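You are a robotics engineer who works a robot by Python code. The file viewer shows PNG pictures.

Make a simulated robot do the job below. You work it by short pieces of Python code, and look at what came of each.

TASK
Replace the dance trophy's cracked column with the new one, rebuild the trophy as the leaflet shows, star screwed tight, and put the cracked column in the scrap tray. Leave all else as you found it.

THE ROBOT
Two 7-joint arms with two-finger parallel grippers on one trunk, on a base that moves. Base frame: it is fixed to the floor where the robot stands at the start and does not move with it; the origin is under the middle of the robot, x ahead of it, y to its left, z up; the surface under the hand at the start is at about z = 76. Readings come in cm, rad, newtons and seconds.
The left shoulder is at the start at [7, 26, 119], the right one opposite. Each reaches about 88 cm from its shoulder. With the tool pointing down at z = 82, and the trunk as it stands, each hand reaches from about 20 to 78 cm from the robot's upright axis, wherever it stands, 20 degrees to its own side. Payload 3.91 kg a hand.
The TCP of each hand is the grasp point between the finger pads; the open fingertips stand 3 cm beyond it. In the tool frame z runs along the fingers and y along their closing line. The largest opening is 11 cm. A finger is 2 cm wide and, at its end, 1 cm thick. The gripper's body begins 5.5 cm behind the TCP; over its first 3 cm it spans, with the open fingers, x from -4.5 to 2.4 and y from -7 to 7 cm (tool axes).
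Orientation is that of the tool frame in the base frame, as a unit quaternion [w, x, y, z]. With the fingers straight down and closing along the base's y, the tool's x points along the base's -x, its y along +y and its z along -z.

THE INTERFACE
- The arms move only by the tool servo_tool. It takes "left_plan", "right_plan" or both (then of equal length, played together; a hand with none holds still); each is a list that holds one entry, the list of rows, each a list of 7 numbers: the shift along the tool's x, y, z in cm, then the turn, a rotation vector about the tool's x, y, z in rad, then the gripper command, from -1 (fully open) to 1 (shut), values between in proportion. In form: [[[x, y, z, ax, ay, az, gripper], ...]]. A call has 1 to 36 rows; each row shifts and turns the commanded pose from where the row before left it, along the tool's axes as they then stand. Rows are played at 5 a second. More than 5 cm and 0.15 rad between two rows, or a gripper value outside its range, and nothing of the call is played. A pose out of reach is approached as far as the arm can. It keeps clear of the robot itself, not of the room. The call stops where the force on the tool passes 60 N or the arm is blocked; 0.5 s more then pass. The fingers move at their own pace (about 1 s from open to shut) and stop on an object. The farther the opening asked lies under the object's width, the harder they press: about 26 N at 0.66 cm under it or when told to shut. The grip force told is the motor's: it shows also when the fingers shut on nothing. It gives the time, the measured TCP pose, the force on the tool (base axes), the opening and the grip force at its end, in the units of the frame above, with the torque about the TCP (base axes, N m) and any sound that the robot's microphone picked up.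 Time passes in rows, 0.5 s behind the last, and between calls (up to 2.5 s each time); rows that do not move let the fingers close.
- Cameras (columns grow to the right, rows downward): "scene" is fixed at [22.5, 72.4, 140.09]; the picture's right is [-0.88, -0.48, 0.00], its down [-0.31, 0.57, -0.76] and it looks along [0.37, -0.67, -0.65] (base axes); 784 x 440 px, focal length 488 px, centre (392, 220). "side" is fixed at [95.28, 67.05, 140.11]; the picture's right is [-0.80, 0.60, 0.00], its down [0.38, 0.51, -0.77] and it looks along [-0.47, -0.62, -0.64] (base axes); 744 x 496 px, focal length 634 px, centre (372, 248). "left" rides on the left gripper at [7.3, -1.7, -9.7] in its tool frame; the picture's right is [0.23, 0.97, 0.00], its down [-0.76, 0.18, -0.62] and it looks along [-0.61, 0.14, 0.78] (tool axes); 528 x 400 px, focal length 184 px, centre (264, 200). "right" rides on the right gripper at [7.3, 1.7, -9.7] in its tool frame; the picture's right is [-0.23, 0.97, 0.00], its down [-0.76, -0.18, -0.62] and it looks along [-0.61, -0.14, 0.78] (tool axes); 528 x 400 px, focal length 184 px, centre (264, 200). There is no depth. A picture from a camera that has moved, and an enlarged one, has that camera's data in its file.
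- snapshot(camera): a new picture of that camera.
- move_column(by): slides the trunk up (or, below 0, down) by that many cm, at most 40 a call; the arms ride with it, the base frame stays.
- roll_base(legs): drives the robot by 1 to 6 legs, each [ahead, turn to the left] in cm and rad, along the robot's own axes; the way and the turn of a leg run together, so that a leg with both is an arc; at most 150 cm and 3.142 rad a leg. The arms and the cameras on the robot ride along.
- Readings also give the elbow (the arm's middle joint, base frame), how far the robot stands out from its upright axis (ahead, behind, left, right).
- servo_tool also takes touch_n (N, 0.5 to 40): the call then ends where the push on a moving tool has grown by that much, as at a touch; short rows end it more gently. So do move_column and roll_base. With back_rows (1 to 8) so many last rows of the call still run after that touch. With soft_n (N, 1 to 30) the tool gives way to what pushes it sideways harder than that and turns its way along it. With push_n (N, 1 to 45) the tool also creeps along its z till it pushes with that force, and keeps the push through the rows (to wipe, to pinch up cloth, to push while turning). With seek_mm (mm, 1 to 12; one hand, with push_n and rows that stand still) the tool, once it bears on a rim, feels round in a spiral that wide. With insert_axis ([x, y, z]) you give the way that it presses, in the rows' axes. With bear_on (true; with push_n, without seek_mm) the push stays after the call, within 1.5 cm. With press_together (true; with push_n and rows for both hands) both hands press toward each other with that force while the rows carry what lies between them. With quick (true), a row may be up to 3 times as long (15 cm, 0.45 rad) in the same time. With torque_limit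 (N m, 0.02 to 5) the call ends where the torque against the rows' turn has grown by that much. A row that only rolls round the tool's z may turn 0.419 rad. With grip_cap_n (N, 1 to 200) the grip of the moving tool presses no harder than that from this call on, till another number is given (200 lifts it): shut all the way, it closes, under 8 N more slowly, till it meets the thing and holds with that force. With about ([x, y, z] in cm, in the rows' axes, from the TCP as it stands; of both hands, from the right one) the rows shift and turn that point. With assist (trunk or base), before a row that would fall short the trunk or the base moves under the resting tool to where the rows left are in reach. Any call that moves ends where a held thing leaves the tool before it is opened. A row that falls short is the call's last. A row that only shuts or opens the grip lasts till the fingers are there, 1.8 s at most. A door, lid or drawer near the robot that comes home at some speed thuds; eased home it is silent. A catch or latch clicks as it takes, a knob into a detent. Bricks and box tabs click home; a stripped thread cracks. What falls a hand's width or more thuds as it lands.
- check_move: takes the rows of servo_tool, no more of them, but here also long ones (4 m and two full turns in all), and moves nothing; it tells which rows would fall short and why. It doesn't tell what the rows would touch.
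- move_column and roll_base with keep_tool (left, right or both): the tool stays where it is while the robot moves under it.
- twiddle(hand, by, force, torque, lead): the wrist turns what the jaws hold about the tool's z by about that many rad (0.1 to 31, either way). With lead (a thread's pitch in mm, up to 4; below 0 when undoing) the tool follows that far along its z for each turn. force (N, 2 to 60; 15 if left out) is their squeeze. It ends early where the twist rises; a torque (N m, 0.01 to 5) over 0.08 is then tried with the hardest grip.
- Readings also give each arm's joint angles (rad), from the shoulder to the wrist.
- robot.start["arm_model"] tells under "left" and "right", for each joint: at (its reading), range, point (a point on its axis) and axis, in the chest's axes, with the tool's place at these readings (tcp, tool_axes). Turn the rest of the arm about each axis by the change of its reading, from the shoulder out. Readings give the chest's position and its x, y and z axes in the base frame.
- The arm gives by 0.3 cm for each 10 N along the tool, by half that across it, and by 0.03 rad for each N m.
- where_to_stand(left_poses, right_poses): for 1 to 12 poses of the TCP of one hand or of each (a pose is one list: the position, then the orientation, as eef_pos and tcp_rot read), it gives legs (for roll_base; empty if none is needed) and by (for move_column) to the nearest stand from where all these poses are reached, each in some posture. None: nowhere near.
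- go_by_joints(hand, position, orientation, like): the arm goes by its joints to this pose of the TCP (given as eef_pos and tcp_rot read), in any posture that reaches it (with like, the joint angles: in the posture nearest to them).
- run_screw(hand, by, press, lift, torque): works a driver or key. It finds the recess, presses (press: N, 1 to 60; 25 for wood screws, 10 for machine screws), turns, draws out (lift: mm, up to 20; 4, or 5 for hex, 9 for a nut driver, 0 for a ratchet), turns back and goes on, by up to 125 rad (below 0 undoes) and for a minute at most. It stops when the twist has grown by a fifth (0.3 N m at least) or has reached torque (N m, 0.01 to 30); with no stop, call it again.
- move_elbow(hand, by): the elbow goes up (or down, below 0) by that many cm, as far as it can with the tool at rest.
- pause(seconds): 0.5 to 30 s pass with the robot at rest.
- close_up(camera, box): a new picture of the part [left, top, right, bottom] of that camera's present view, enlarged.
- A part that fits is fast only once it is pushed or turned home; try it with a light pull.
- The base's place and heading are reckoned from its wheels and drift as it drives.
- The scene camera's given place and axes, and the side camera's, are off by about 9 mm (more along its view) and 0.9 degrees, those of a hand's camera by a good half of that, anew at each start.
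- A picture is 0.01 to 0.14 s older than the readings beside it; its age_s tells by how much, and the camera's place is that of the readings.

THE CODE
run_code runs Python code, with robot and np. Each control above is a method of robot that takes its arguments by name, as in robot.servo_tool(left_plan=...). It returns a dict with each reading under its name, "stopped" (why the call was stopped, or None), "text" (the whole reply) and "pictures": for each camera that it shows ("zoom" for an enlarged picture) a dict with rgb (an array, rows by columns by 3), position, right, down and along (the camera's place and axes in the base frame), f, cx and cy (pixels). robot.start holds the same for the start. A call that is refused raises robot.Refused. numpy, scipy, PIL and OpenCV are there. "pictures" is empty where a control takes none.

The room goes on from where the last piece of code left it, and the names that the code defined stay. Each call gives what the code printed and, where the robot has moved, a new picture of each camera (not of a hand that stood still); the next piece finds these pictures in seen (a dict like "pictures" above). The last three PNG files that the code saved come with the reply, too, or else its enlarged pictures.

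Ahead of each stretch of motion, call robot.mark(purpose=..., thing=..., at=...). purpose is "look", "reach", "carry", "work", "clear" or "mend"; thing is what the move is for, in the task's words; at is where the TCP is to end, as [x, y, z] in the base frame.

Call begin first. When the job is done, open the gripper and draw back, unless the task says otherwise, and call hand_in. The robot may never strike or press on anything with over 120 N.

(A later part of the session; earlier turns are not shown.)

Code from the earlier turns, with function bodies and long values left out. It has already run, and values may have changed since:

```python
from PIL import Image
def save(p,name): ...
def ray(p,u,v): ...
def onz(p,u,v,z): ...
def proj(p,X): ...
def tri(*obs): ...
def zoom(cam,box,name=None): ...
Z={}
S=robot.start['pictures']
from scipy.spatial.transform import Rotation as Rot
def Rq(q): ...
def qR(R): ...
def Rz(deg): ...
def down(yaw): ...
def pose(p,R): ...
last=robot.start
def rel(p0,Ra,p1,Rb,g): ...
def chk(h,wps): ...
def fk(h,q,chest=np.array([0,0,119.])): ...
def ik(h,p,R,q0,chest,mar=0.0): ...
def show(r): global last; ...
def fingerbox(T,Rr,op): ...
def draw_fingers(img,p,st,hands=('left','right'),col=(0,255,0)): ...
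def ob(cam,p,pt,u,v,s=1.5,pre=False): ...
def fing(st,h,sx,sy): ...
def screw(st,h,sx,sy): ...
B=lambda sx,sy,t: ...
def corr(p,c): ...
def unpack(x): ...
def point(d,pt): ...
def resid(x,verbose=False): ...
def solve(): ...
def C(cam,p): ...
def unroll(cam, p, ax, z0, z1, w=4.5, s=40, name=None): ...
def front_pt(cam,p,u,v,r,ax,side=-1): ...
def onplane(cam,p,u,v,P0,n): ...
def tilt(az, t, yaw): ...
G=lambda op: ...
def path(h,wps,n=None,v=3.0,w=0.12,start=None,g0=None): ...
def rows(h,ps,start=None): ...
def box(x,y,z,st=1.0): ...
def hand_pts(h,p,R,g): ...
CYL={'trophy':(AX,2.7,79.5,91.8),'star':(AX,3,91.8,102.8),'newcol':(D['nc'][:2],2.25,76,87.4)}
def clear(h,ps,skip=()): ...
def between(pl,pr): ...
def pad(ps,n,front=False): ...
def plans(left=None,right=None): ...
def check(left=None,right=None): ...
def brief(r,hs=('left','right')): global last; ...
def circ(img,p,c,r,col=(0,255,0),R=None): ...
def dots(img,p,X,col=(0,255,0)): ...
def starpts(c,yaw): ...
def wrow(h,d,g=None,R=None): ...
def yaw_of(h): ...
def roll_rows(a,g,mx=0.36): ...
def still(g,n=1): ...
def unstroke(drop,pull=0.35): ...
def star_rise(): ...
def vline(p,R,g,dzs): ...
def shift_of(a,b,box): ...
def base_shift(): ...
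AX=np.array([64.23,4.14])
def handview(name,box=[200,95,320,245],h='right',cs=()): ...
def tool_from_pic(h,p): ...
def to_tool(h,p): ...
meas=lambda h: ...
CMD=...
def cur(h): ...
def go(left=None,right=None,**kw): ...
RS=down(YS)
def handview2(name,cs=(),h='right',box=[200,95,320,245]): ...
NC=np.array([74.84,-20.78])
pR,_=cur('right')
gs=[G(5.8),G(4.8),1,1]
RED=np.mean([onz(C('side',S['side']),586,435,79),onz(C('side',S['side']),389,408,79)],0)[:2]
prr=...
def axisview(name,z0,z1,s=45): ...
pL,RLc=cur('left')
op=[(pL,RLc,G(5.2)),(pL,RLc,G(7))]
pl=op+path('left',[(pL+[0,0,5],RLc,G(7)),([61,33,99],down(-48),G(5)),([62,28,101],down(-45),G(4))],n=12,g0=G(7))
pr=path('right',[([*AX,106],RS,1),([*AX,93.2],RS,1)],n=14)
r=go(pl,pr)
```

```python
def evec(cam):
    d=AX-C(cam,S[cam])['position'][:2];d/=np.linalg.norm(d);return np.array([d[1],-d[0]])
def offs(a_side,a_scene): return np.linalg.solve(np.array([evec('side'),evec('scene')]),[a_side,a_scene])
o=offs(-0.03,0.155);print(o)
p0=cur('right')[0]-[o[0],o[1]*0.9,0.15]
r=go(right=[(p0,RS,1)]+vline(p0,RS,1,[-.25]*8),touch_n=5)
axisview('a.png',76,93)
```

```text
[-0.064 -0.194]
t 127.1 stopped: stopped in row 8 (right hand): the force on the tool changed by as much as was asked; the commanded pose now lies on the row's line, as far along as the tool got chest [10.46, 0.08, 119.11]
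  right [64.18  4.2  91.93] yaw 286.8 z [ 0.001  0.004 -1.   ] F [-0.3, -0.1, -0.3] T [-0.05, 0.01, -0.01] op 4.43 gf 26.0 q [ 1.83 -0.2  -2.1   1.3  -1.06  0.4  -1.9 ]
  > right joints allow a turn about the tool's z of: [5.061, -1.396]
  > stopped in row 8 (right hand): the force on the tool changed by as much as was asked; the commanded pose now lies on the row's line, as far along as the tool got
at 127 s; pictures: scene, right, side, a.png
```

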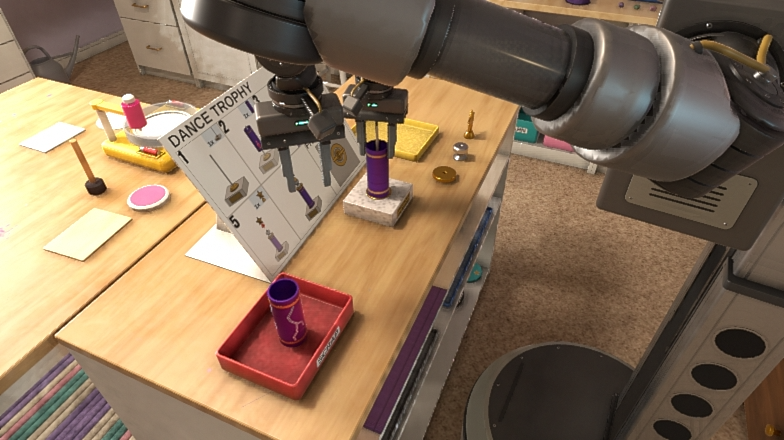

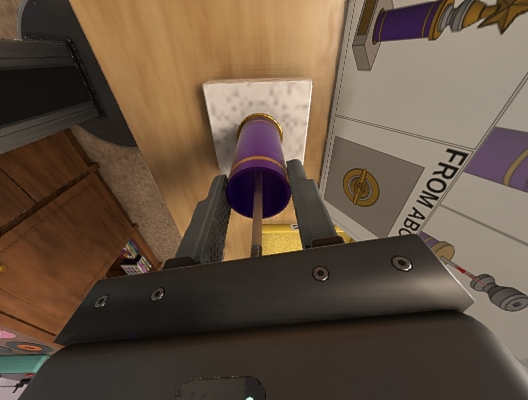

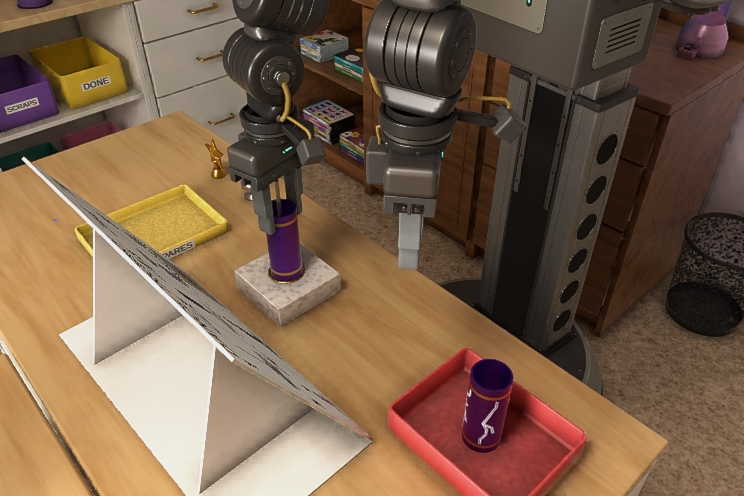

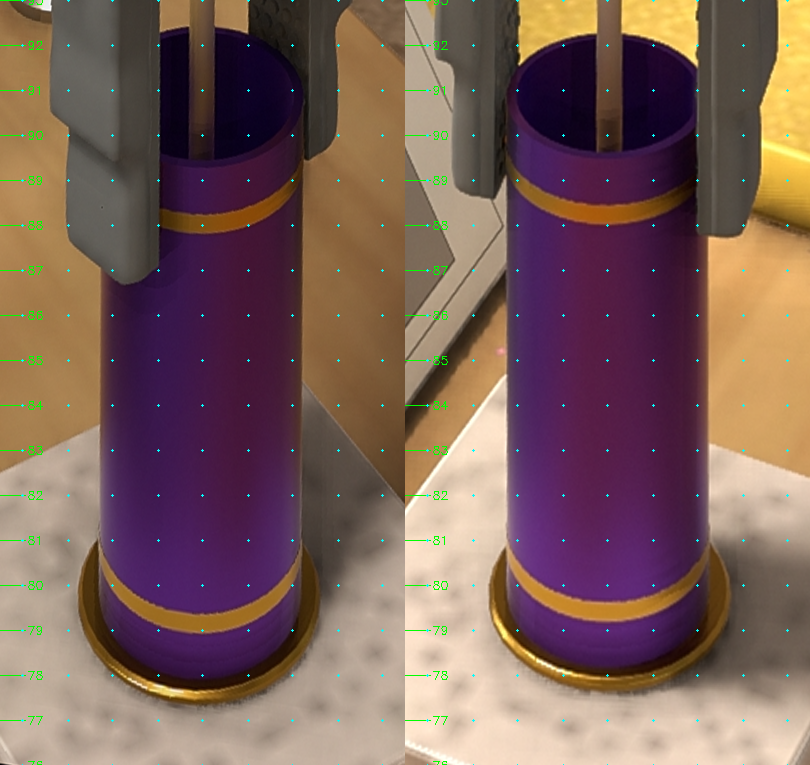

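```python
CMD['right']=(np.array([64.2,4.22,91.9]),Rot.from_rotvec([0.003,0,0])*down(286.9))
p0,R_=cur('right');PL2=np.array([56.38,-11.75])
robot.mark(purpose='reach',thing='gold lid',at=[*map(float,PL2),79.25])
op=[(p0,R_,G(5.2)),(p0,R_,G(7))]
pr=op+path('right',[(p0+[0,-0.2,3.2],RS,G(7.5)),([63.2,-2,96],RS,G(7.5)),([58,-10,91],RS,G(7.5)),([*PL2,84],RS,G(7.5)),([*PL2,79.4],RS,G(7.5))],n=17,g0=G(7))
print(clear('right',pr))
r=go(right=pr)
Z['r22']=handview2('a.png',[(2.05-0.0+meas('right')[0][2]-79.2,2.68),(1.92+meas('right')[0][2]-79.2,.44)]);zoom('scene',[415,135,485,195],'b.png');axisview('c.png',76,98,35)
```

```text
{'table': (0.3, 18), 'trophy': (0.0, 0), 'star': (10.0, 18), 'riser': (5.7, 18), 'rod': (1.1, 0), 'lid': (1.0, 17), 'old': (26.3, 1), 'leaflet': (9.5, 1)}
t 131.7 stopped: None chest [10.62, 0.0, 119.27]
  right [ 56.24 -11.51  79.22] yaw 287.0 z [-0.002  0.001 -1.   ] F [-0.2, 0.3, 0.4] T [0.02, 0.01, 0.0] op 7.53 gf 0.0 q [ 1.64  0.19 -2.21  1.82 -0.95 -0.08 -1.85]
  > right joints allow a turn about the tool's z of: [4.887, -1.222]
at 132 s; pictures: scene, right, side, a.png, b.png, c.png
```

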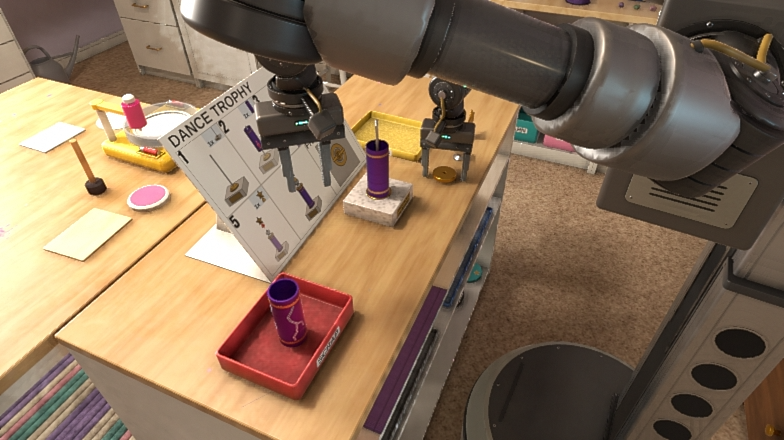

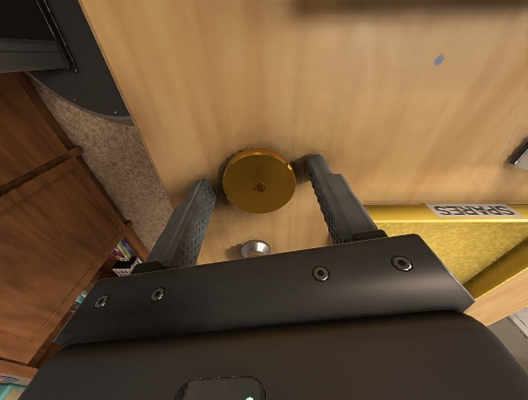

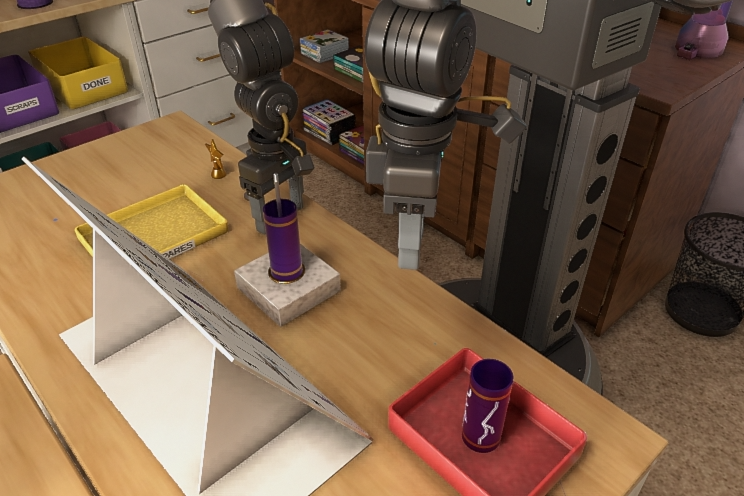

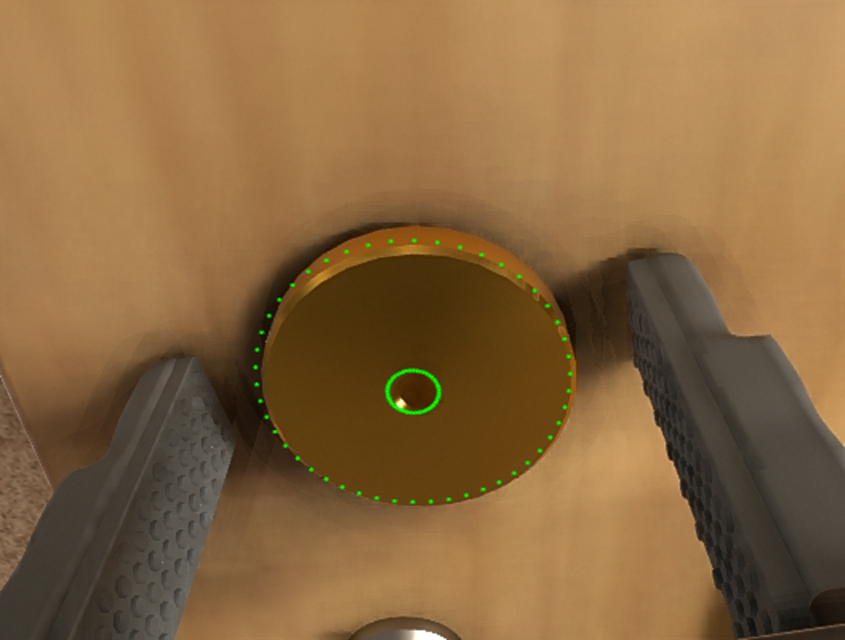

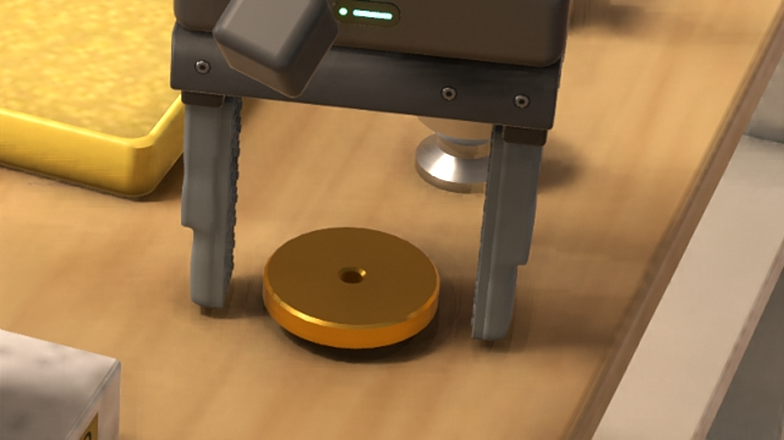

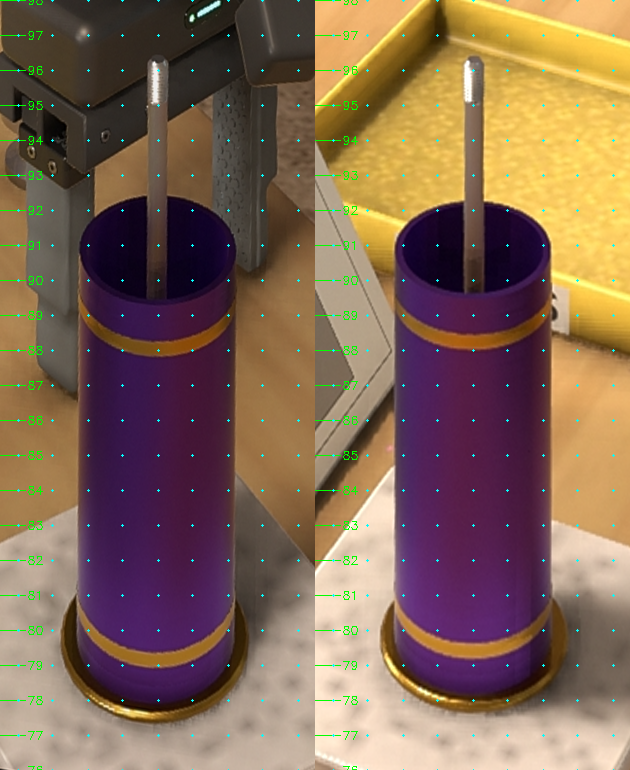

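```python
p0=cur('right')[0]+[0.04,0,0]
r=go(right=[(p0,RS,g) for g in (G(6.4),G(5.6),1,1)])
del CYL['lid']
if 5.0<r['right_opening']<5.6:
    robot.mark(purpose='carry',thing='gold lid (onto the rod and the column)',at=[*map(float,AX),93.65])
    pr=path('right',[(p0+[0,0,4],RS,1),([58,-9.5,95],RS,1),([62.5,-1,102],RS,1),([64.2,3.6,101.8],RS,1),([*AX,100.4],RS,1)],n=18)
    pr+= [pr[-1]]
    r=go(right=pr)
axisview('a.png',92,103,60);Z['r23']=handview('b.png')
```

```text
t 133.7 stopped: None chest [10.62, 0.0, 119.26]
  right [ 56.46 -11.6   79.38] yaw 286.8 z [-0.002  0.001 -1.   ] F [1.1, 0.6, -0.3] T [-0.01, 0.01, 0.02] op 5.17 gf 26.0 q [ 1.64  0.19 -2.2   1.82 -0.95 -0.08 -1.85]
  > right joints allow a turn about the tool's z of: [4.887, -1.222]
t 137.7 stopped: None chest [10.51, -0.06, 119.03]
  right [ 64.24   4.4  100.2 ] yaw 286.8 z [-0.002  0.001 -1.   ] F [-0.2, 0.2, -0.2] T [0.02, -0.03, 0.0] op 5.17 gf 25.6 q [ 1.99 -0.18 -2.04  1.31 -1.14  0.53 -1.92]
  > right joints allow a turn about the tool's z of: [5.061, -1.396]
at 138 s; pictures: scene, right, side, a.png, b.png
```

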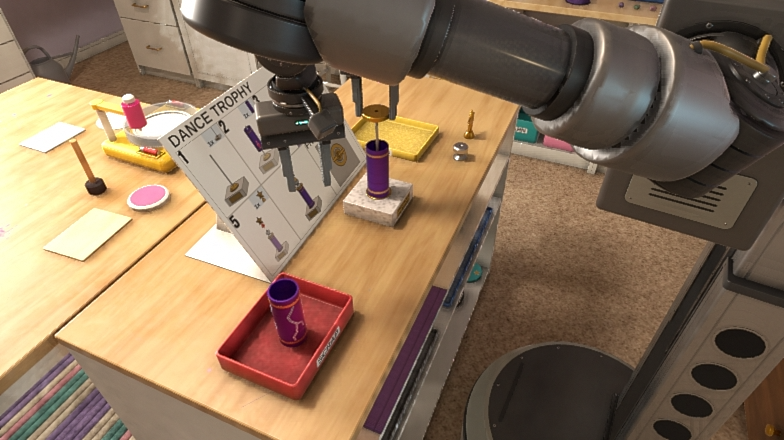

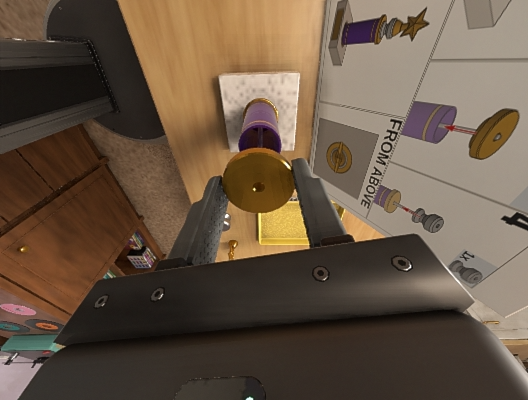

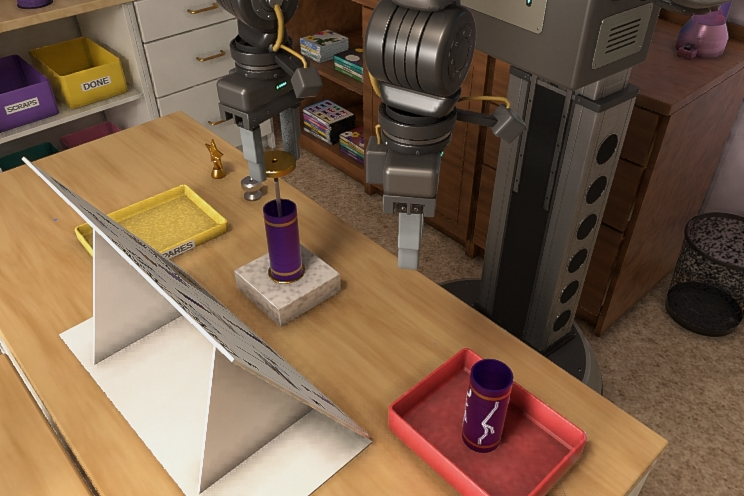

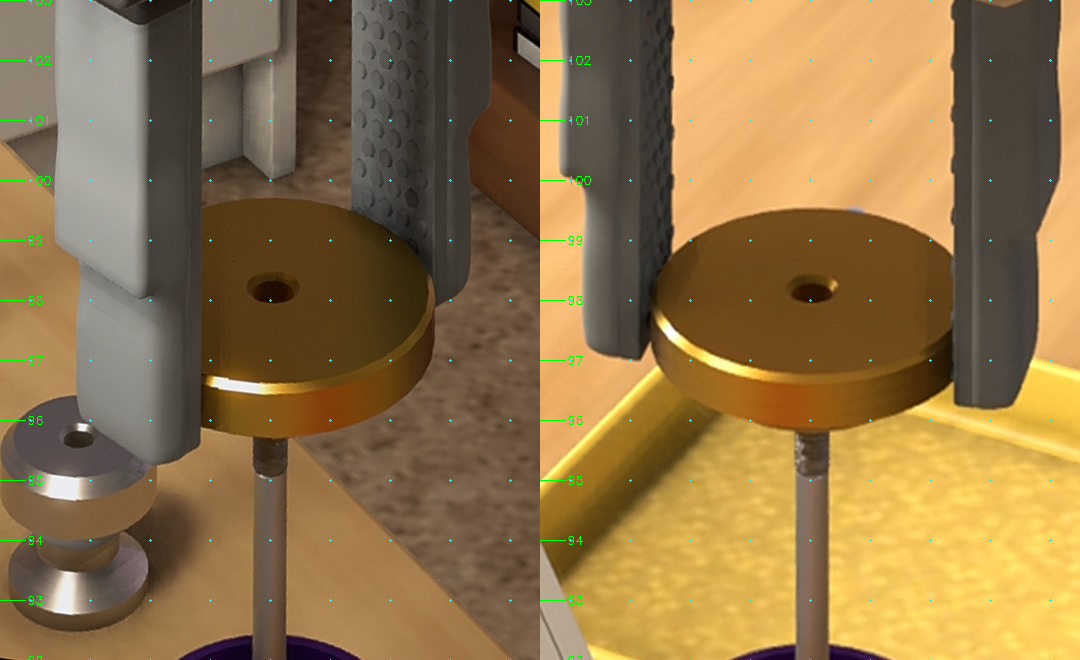

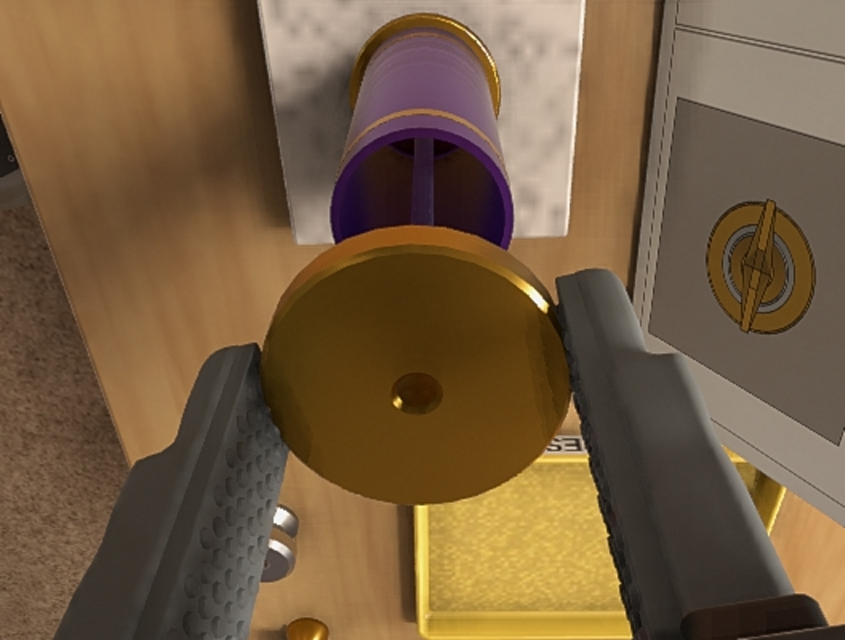

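```python
o=offs(0.05,0.01);p0=cur('right')[0]-[o[0],o[1],0]
r=go(right=vline(p0,RS,1,[-.3]*5+[-.5]*8+[-.25]*7),touch_n=5)
axisview('a.png',86,98,60);Z['r24']=handview('b.png')
```

```text
t 142.2 stopped: stopped in row 20 (right hand): the force on the tool changed by as much as was asked; the commanded pose now lies on the row's line, as far along as the tool got chest [10.48, -0.04, 119.03]
  right [64.23  4.2  93.71] yaw 286.8 z [-0.002  0.001 -1.   ] F [-0.2, 1.1, 0.4] T [0.02, 0.0, 0.01] op 5.17 gf 25.0 q [ 1.87 -0.19 -2.08  1.31 -1.08  0.43 -1.9 ]
  > right joints allow a turn about the tool's z of: [5.061, -1.396]
  > stopped in row 20 (right hand): the force on the tool changed by as much as was asked; the commanded pose now lies on the row's line, as far along as the tool got
at 142 s; pictures: scene, right, side, a.png, b.png
```

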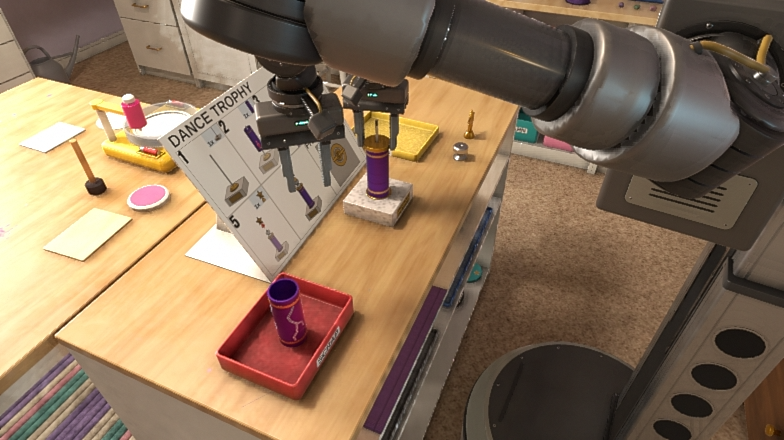

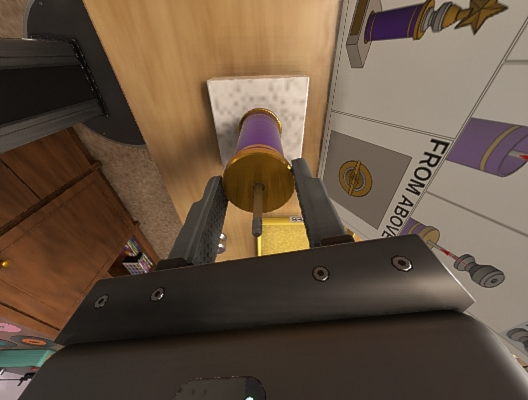

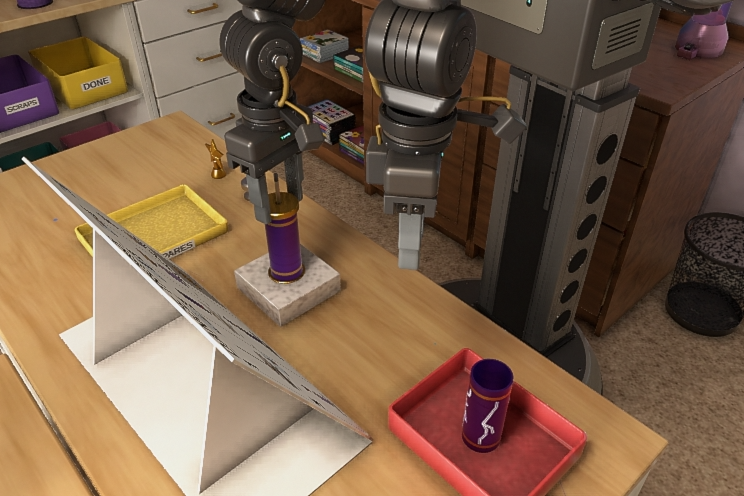

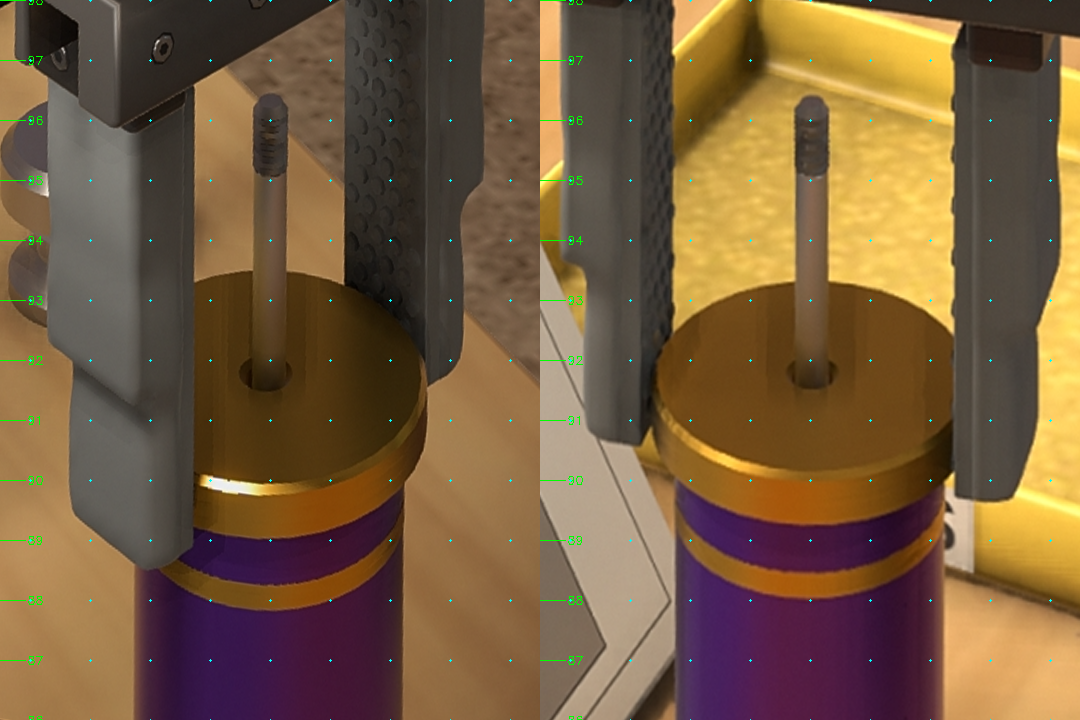

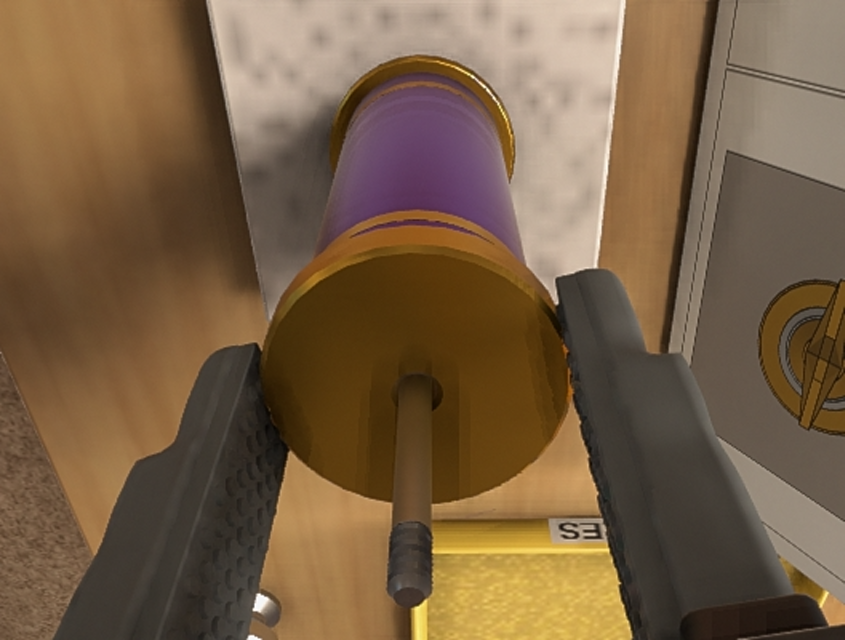

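```python
CMD['right']=(np.array([64.23,4.22,93.7]),RS)
p0,R_=cur('right');PR2=np.array([56.42,-20.78]);CYL['trophy']=(AX,2.7,79.5,91.8)
robot.mark(purpose='reach',thing='silver riser',at=[*map(float,PR2),80.2])
op=[(p0,R_,G(6.0)),(p0,R_,G(7.2))]
pr=op+path('right',[(p0+[0,-0.2,2.8],RS,G(7.2)),([63.2,-2.5,97],RS,G(7.2)),([58,-16,92],RS,G(6.2)),([*PR2,85],RS,G(6)),([*PR2,80.25],RS,G(6))],n=18,g0=G(7.2))
print(clear('right',pr))
r=go(right=pr)
Z['r25']=handview('a.png');print(shift_of(Z['r14'],Z['r25'],(215,225,305,310)));axisview('c.png',86,98,60)
```

```text
{'table': (1.2, 19), 'trophy': (0.3, 0), 'star': (3.6, 19), 'riser': (1.2, 19), 'rod': (2.7, 0), 'old': (27.2, 1), 'leaflet': (10.3, 1)}
t 147.0 stopped: None chest [10.56, 0.1, 119.34]
  right [ 56.45 -20.76  80.15] yaw 287.0 z [ 0.001 -0.006 -1.   ] F [-0.3, 0.0, 0.0] T [0.0, -0.01, 0.04] op 5.97 gf 0.0 q [ 1.64  0.44 -2.18  1.91 -1.   -0.13 -2.02]
  > right joints allow a turn about the tool's z of: [5.061, -1.047]
[-2.41 -0.67  0.88]
at 147 s; pictures: scene, right, side, a.png, c.png
```

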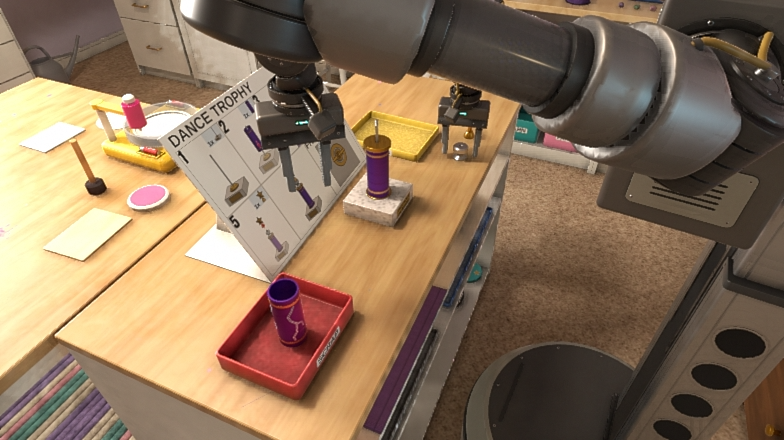

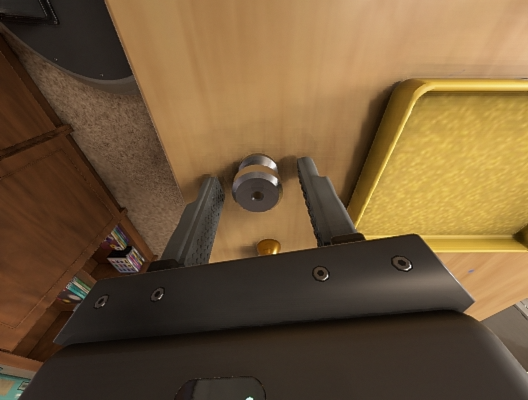

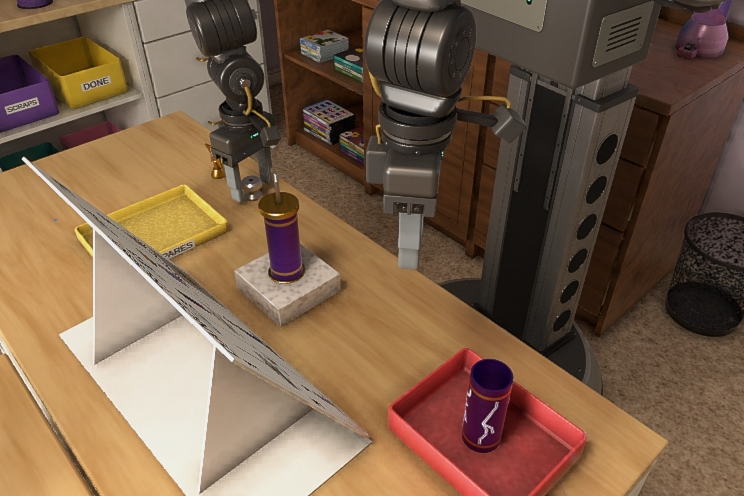

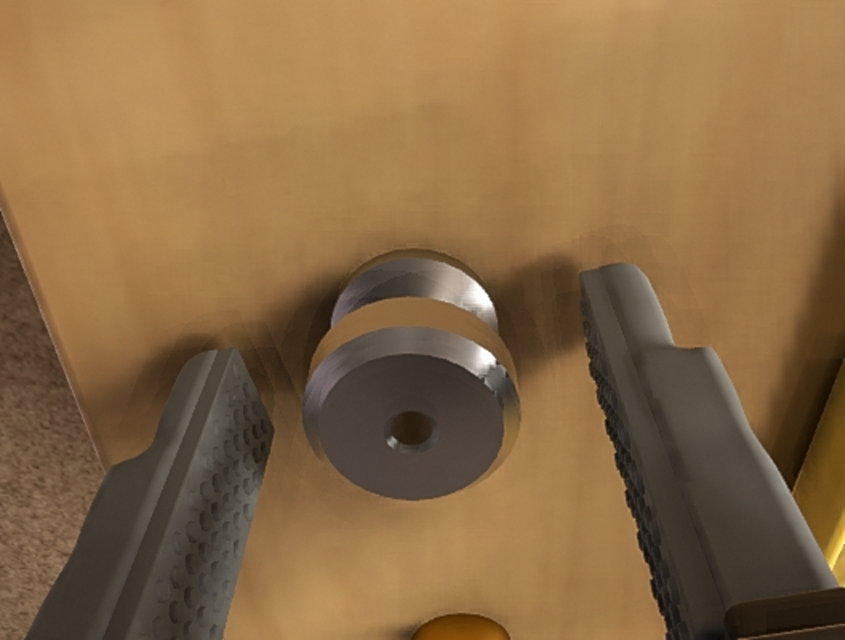

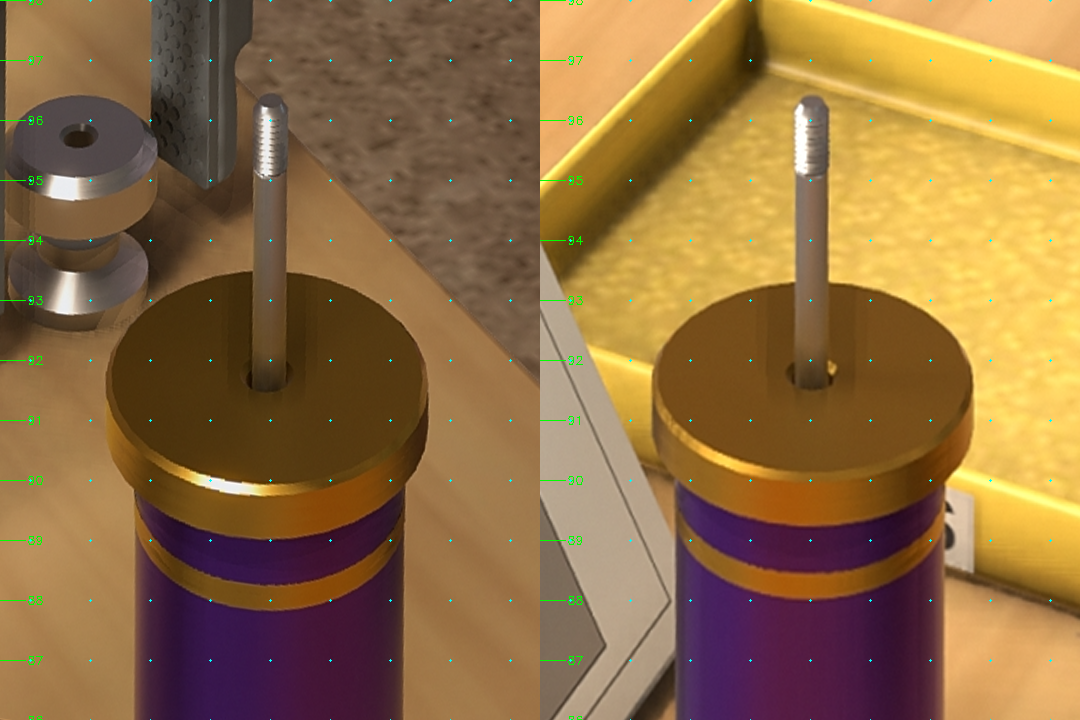

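```python
p0=cur('right')[0]+[-0.04,0.02,0]
r=go(right=[(p0,RS,g) for g in (G(4.8),G(3.9),1,1)])
del CYL['riser']
if 3.2<r['right_opening']<3.9:
    robot.mark(purpose='carry',thing='silver riser (onto the rod, wide end up)',at=[*map(float,AX),96.05])
    pr=path('right',[(p0+[0,0,4],RS,1),([58,-16,96],RS,1),([62.8,-2,103],RS,1),([64.2,3.6,102.8],RS,1),([64.21,4.17,101.4],RS,1)],n=20)
    pr+= [pr[-1]]
    r=go(right=pr)
axisview('a.png',92,103,60);Z['r26']=handview('b.png')
```

```text
t 148.6 stopped: None chest [10.56, 0.11, 119.34]
  right [ 56.37 -20.75  80.33] yaw 287.0 z [-0.002 -0.006 -1.   ] F [-0.1, 0.0, 0.9] T [-0.02, 0.0, -0.05] op 3.37 gf 26.4 q [ 1.64  0.44 -2.18  1.91 -1.   -0.13 -2.02]
  > right joints allow a turn about the tool's z of: [5.061, -1.047]
t 153.0 stopped: None chest [10.53, 0.07, 119.11]
  right [ 64.28   3.96 101.41] yaw 287.1 z [ 0.001 -0.006 -1.   ] F [-0.5, -0.7, -0.5] T [0.01, -0.01, 0.04] op 3.37 gf 26.1 q [ 1.99 -0.18 -1.99  1.29 -1.21  0.53 -1.96]
  > right joints allow a turn about the tool's z of: [5.061, -1.396]
at 153 s; pictures: scene, right, side, a.png, b.png
```

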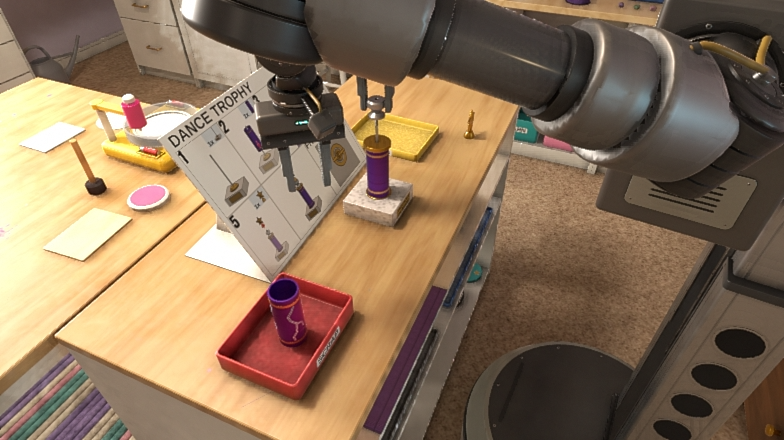

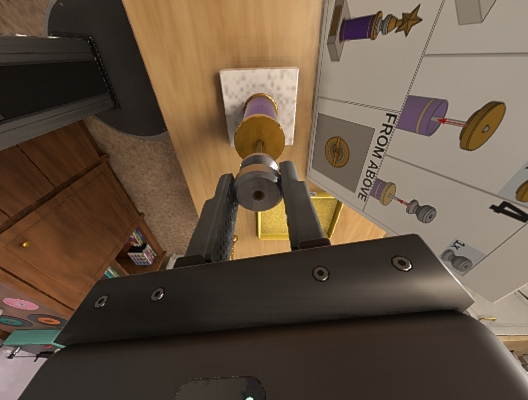

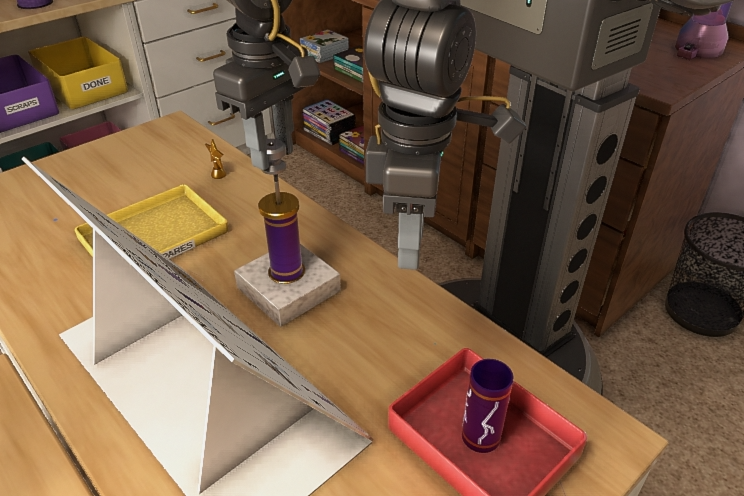

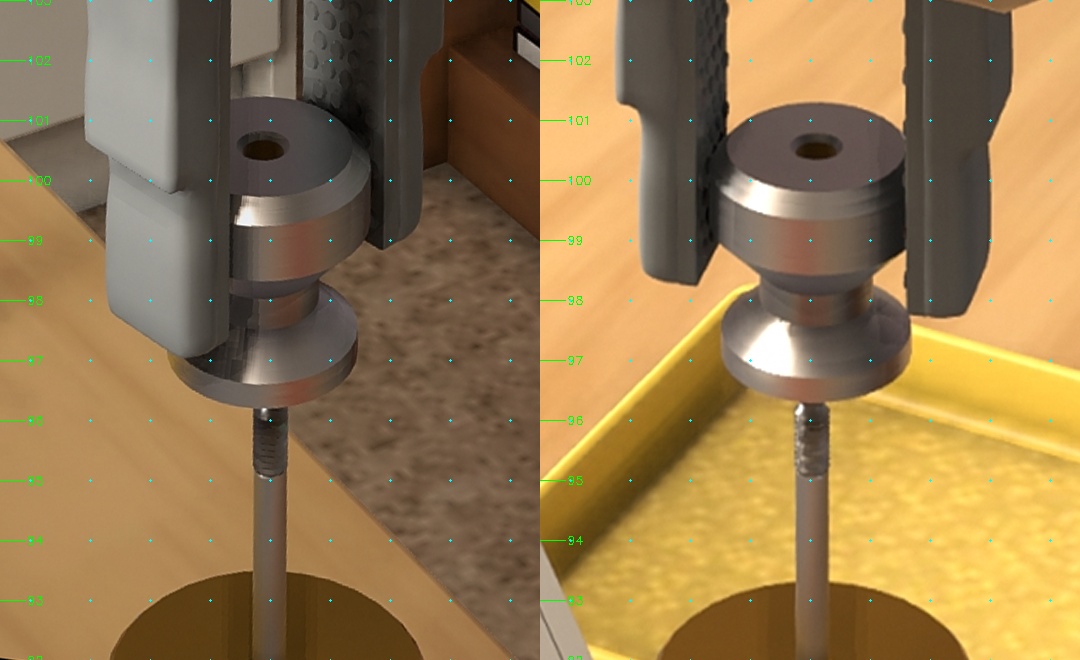

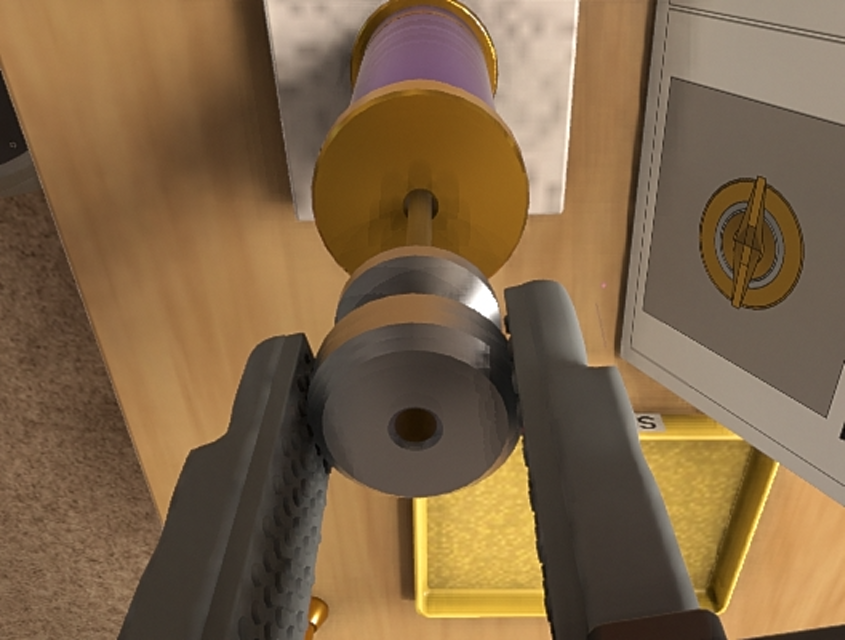

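```python
o=offs(-0.12,0.067);print(o);p0=cur('right')[0]-[o[0],o[1],0.15]
r=go(right=[(p0,RS,1)]+vline(p0,RS,1,[-.3]*5+[-.5]*6+[-.25]*6),touch_n=5)
axisview('a.png',88,100,60);Z['r27']=handview('b.png')
```

```text
[ 0.037 -0.192]
t 156.9 stopped: stopped in row 17 (right hand): the force on the tool changed by as much as was asked; the commanded pose now lies on the row's line, as far along as the tool got chest [10.51, 0.08, 119.09]
  right [64.18  4.28 96.24] yaw 287.0 z [ 0.001 -0.006 -1.   ] F [-0.4, -0.8, 0.9] T [0.0, 0.0, 0.0] op 3.37 gf 26.0 q [ 1.89 -0.19 -2.02  1.29 -1.16  0.44 -1.94]
  > right joints allow a turn about the tool's z of: [5.061, -1.396]
  > stopped in row 17 (right hand): the force on the tool changed by as much as was asked; the commanded pose now lies on the row's line, as far along as the tool got
at 157 s; pictures: scene, right, side, a.png, b.png
```

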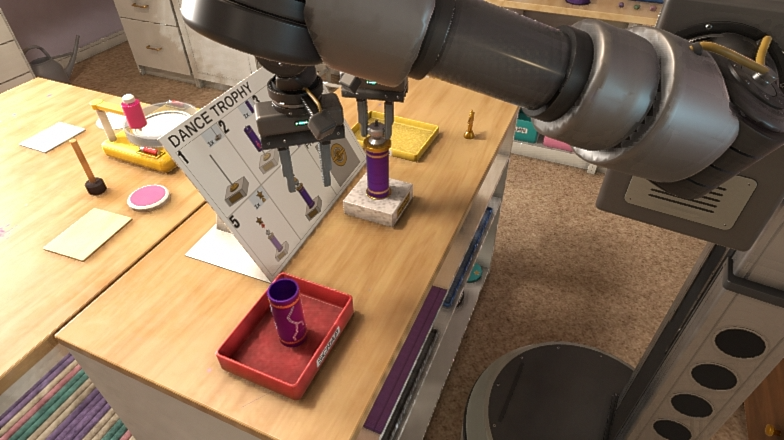

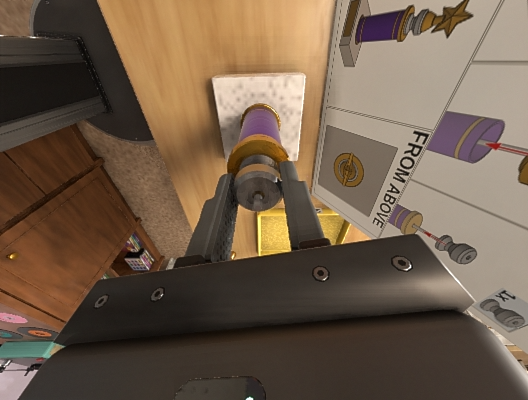

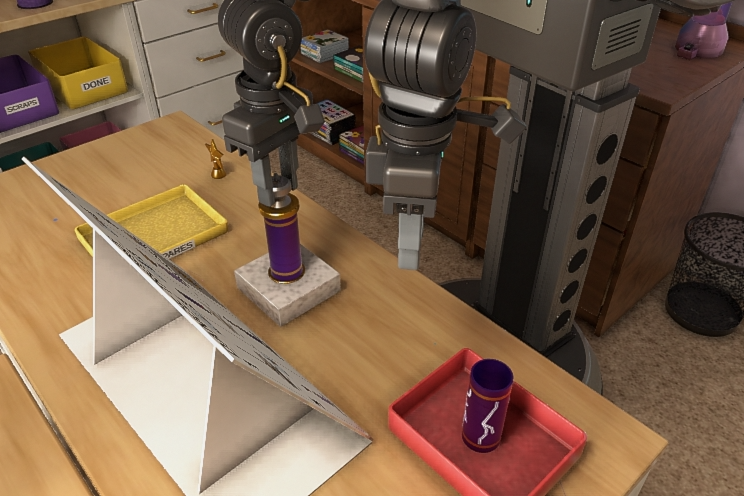

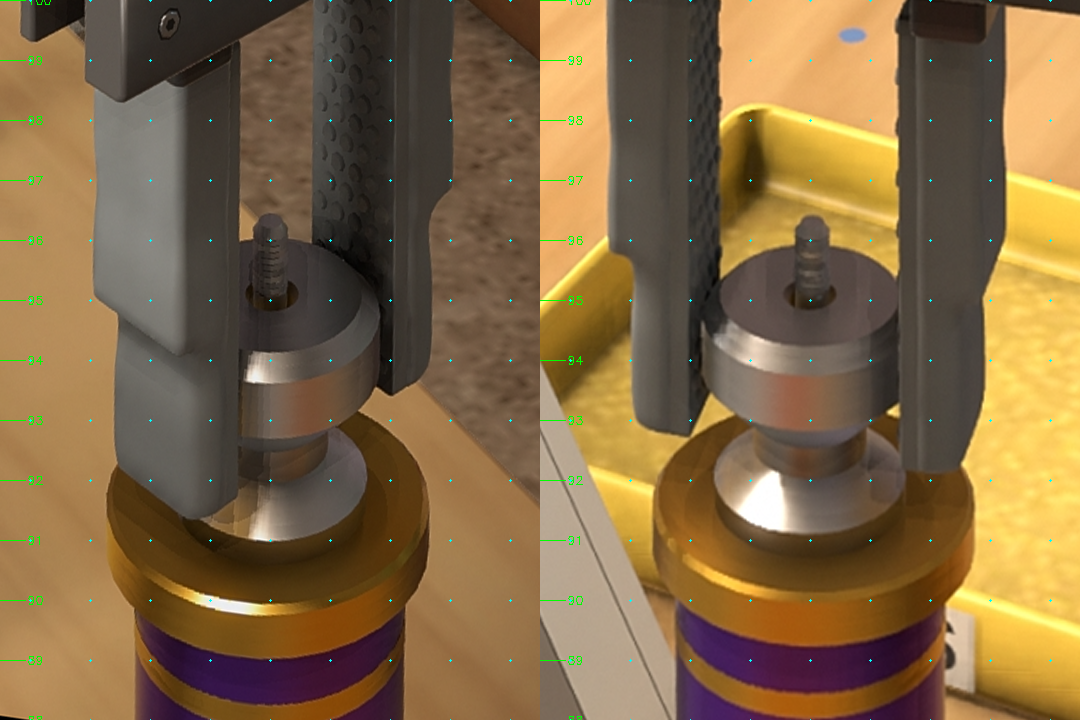

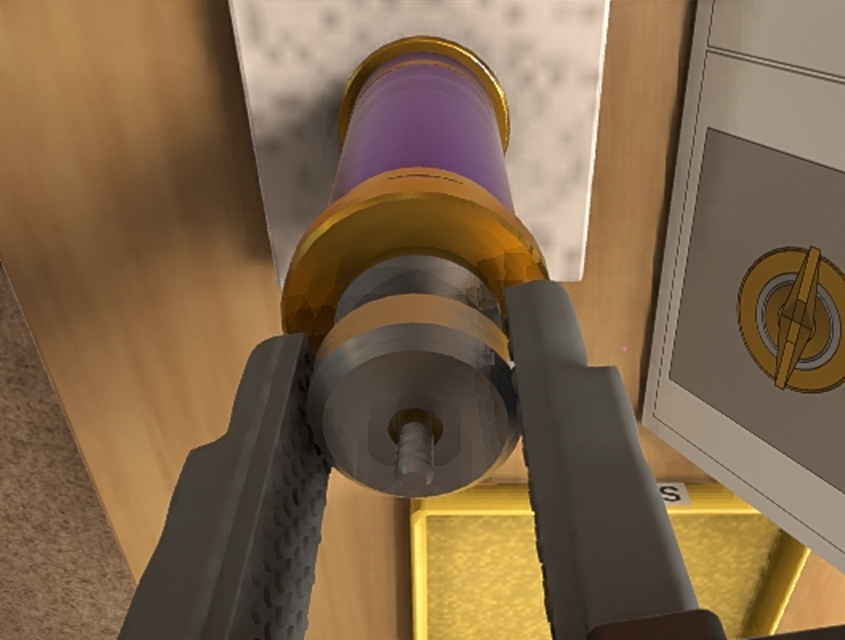

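```python
CMD['right']=(np.array([64.2,4.22,96.22]),Rot.from_rotvec([-0.002,0,0])*RS)
p0,R_=cur('right');PS2=np.array([58.1,-31.08]);CYL['riser']=(AX,1.8,91.8,95.2)
robot.mark(purpose='reach',thing='star',at=[*map(float,PS2),81.15])
op=[(p0,R_,G(4.2)),(p0,R_,G(6))]
pr=op+path('right',[(p0+[0,-0.2,3.0],RS,G(6)),([63.2,-2.5,100],RS,G(6)),([59,-24,94],RS,G(5)),([*PS2,87.5],RS,G(5)),([*PS2,81.15],RS,G(5))],n=21,g0=G(6))
print(clear('right',pr))
r=go(right=pr)
Z['r28']=handview('a.png');print(shift_of(Z['r9'],Z['r28'],(235,140,290,195)));axisview('c.png',88,98,60)
p=zoom('side',[180,120,270,195]);Image.fromarray(draw_fingers(p['rgb'].copy(),C('side',p),last)).save('b.png')
```

```text
{'table': (2.1, 22), 'trophy': (1.4, 0), 'star': (0.0, 19), 'rod': (1.8, 0), 'old': (28.6, 1), 'riser': (0.3, 0), 'leaflet': (12.1, 1)}
t 162.8 stopped: None chest [10.45, 0.02, 118.98]
  right [ 58.08 -31.05  81.29] yaw 287.4 z [ 0.  0. -1.] F [-0.2, 0.8, -0.4] T [-0.02, -0.02, 0.0] op 5.05 gf 0.0 q [ 1.66  0.7  -2.17  1.87 -1.03 -0.09 -2.32]
  > right joints allow a turn about the tool's z of: [5.411, -0.698]
[ 5.89 -1.12  0.71]
at 163 s; pictures: scene, right, side, a.png, c.png, b.png
```

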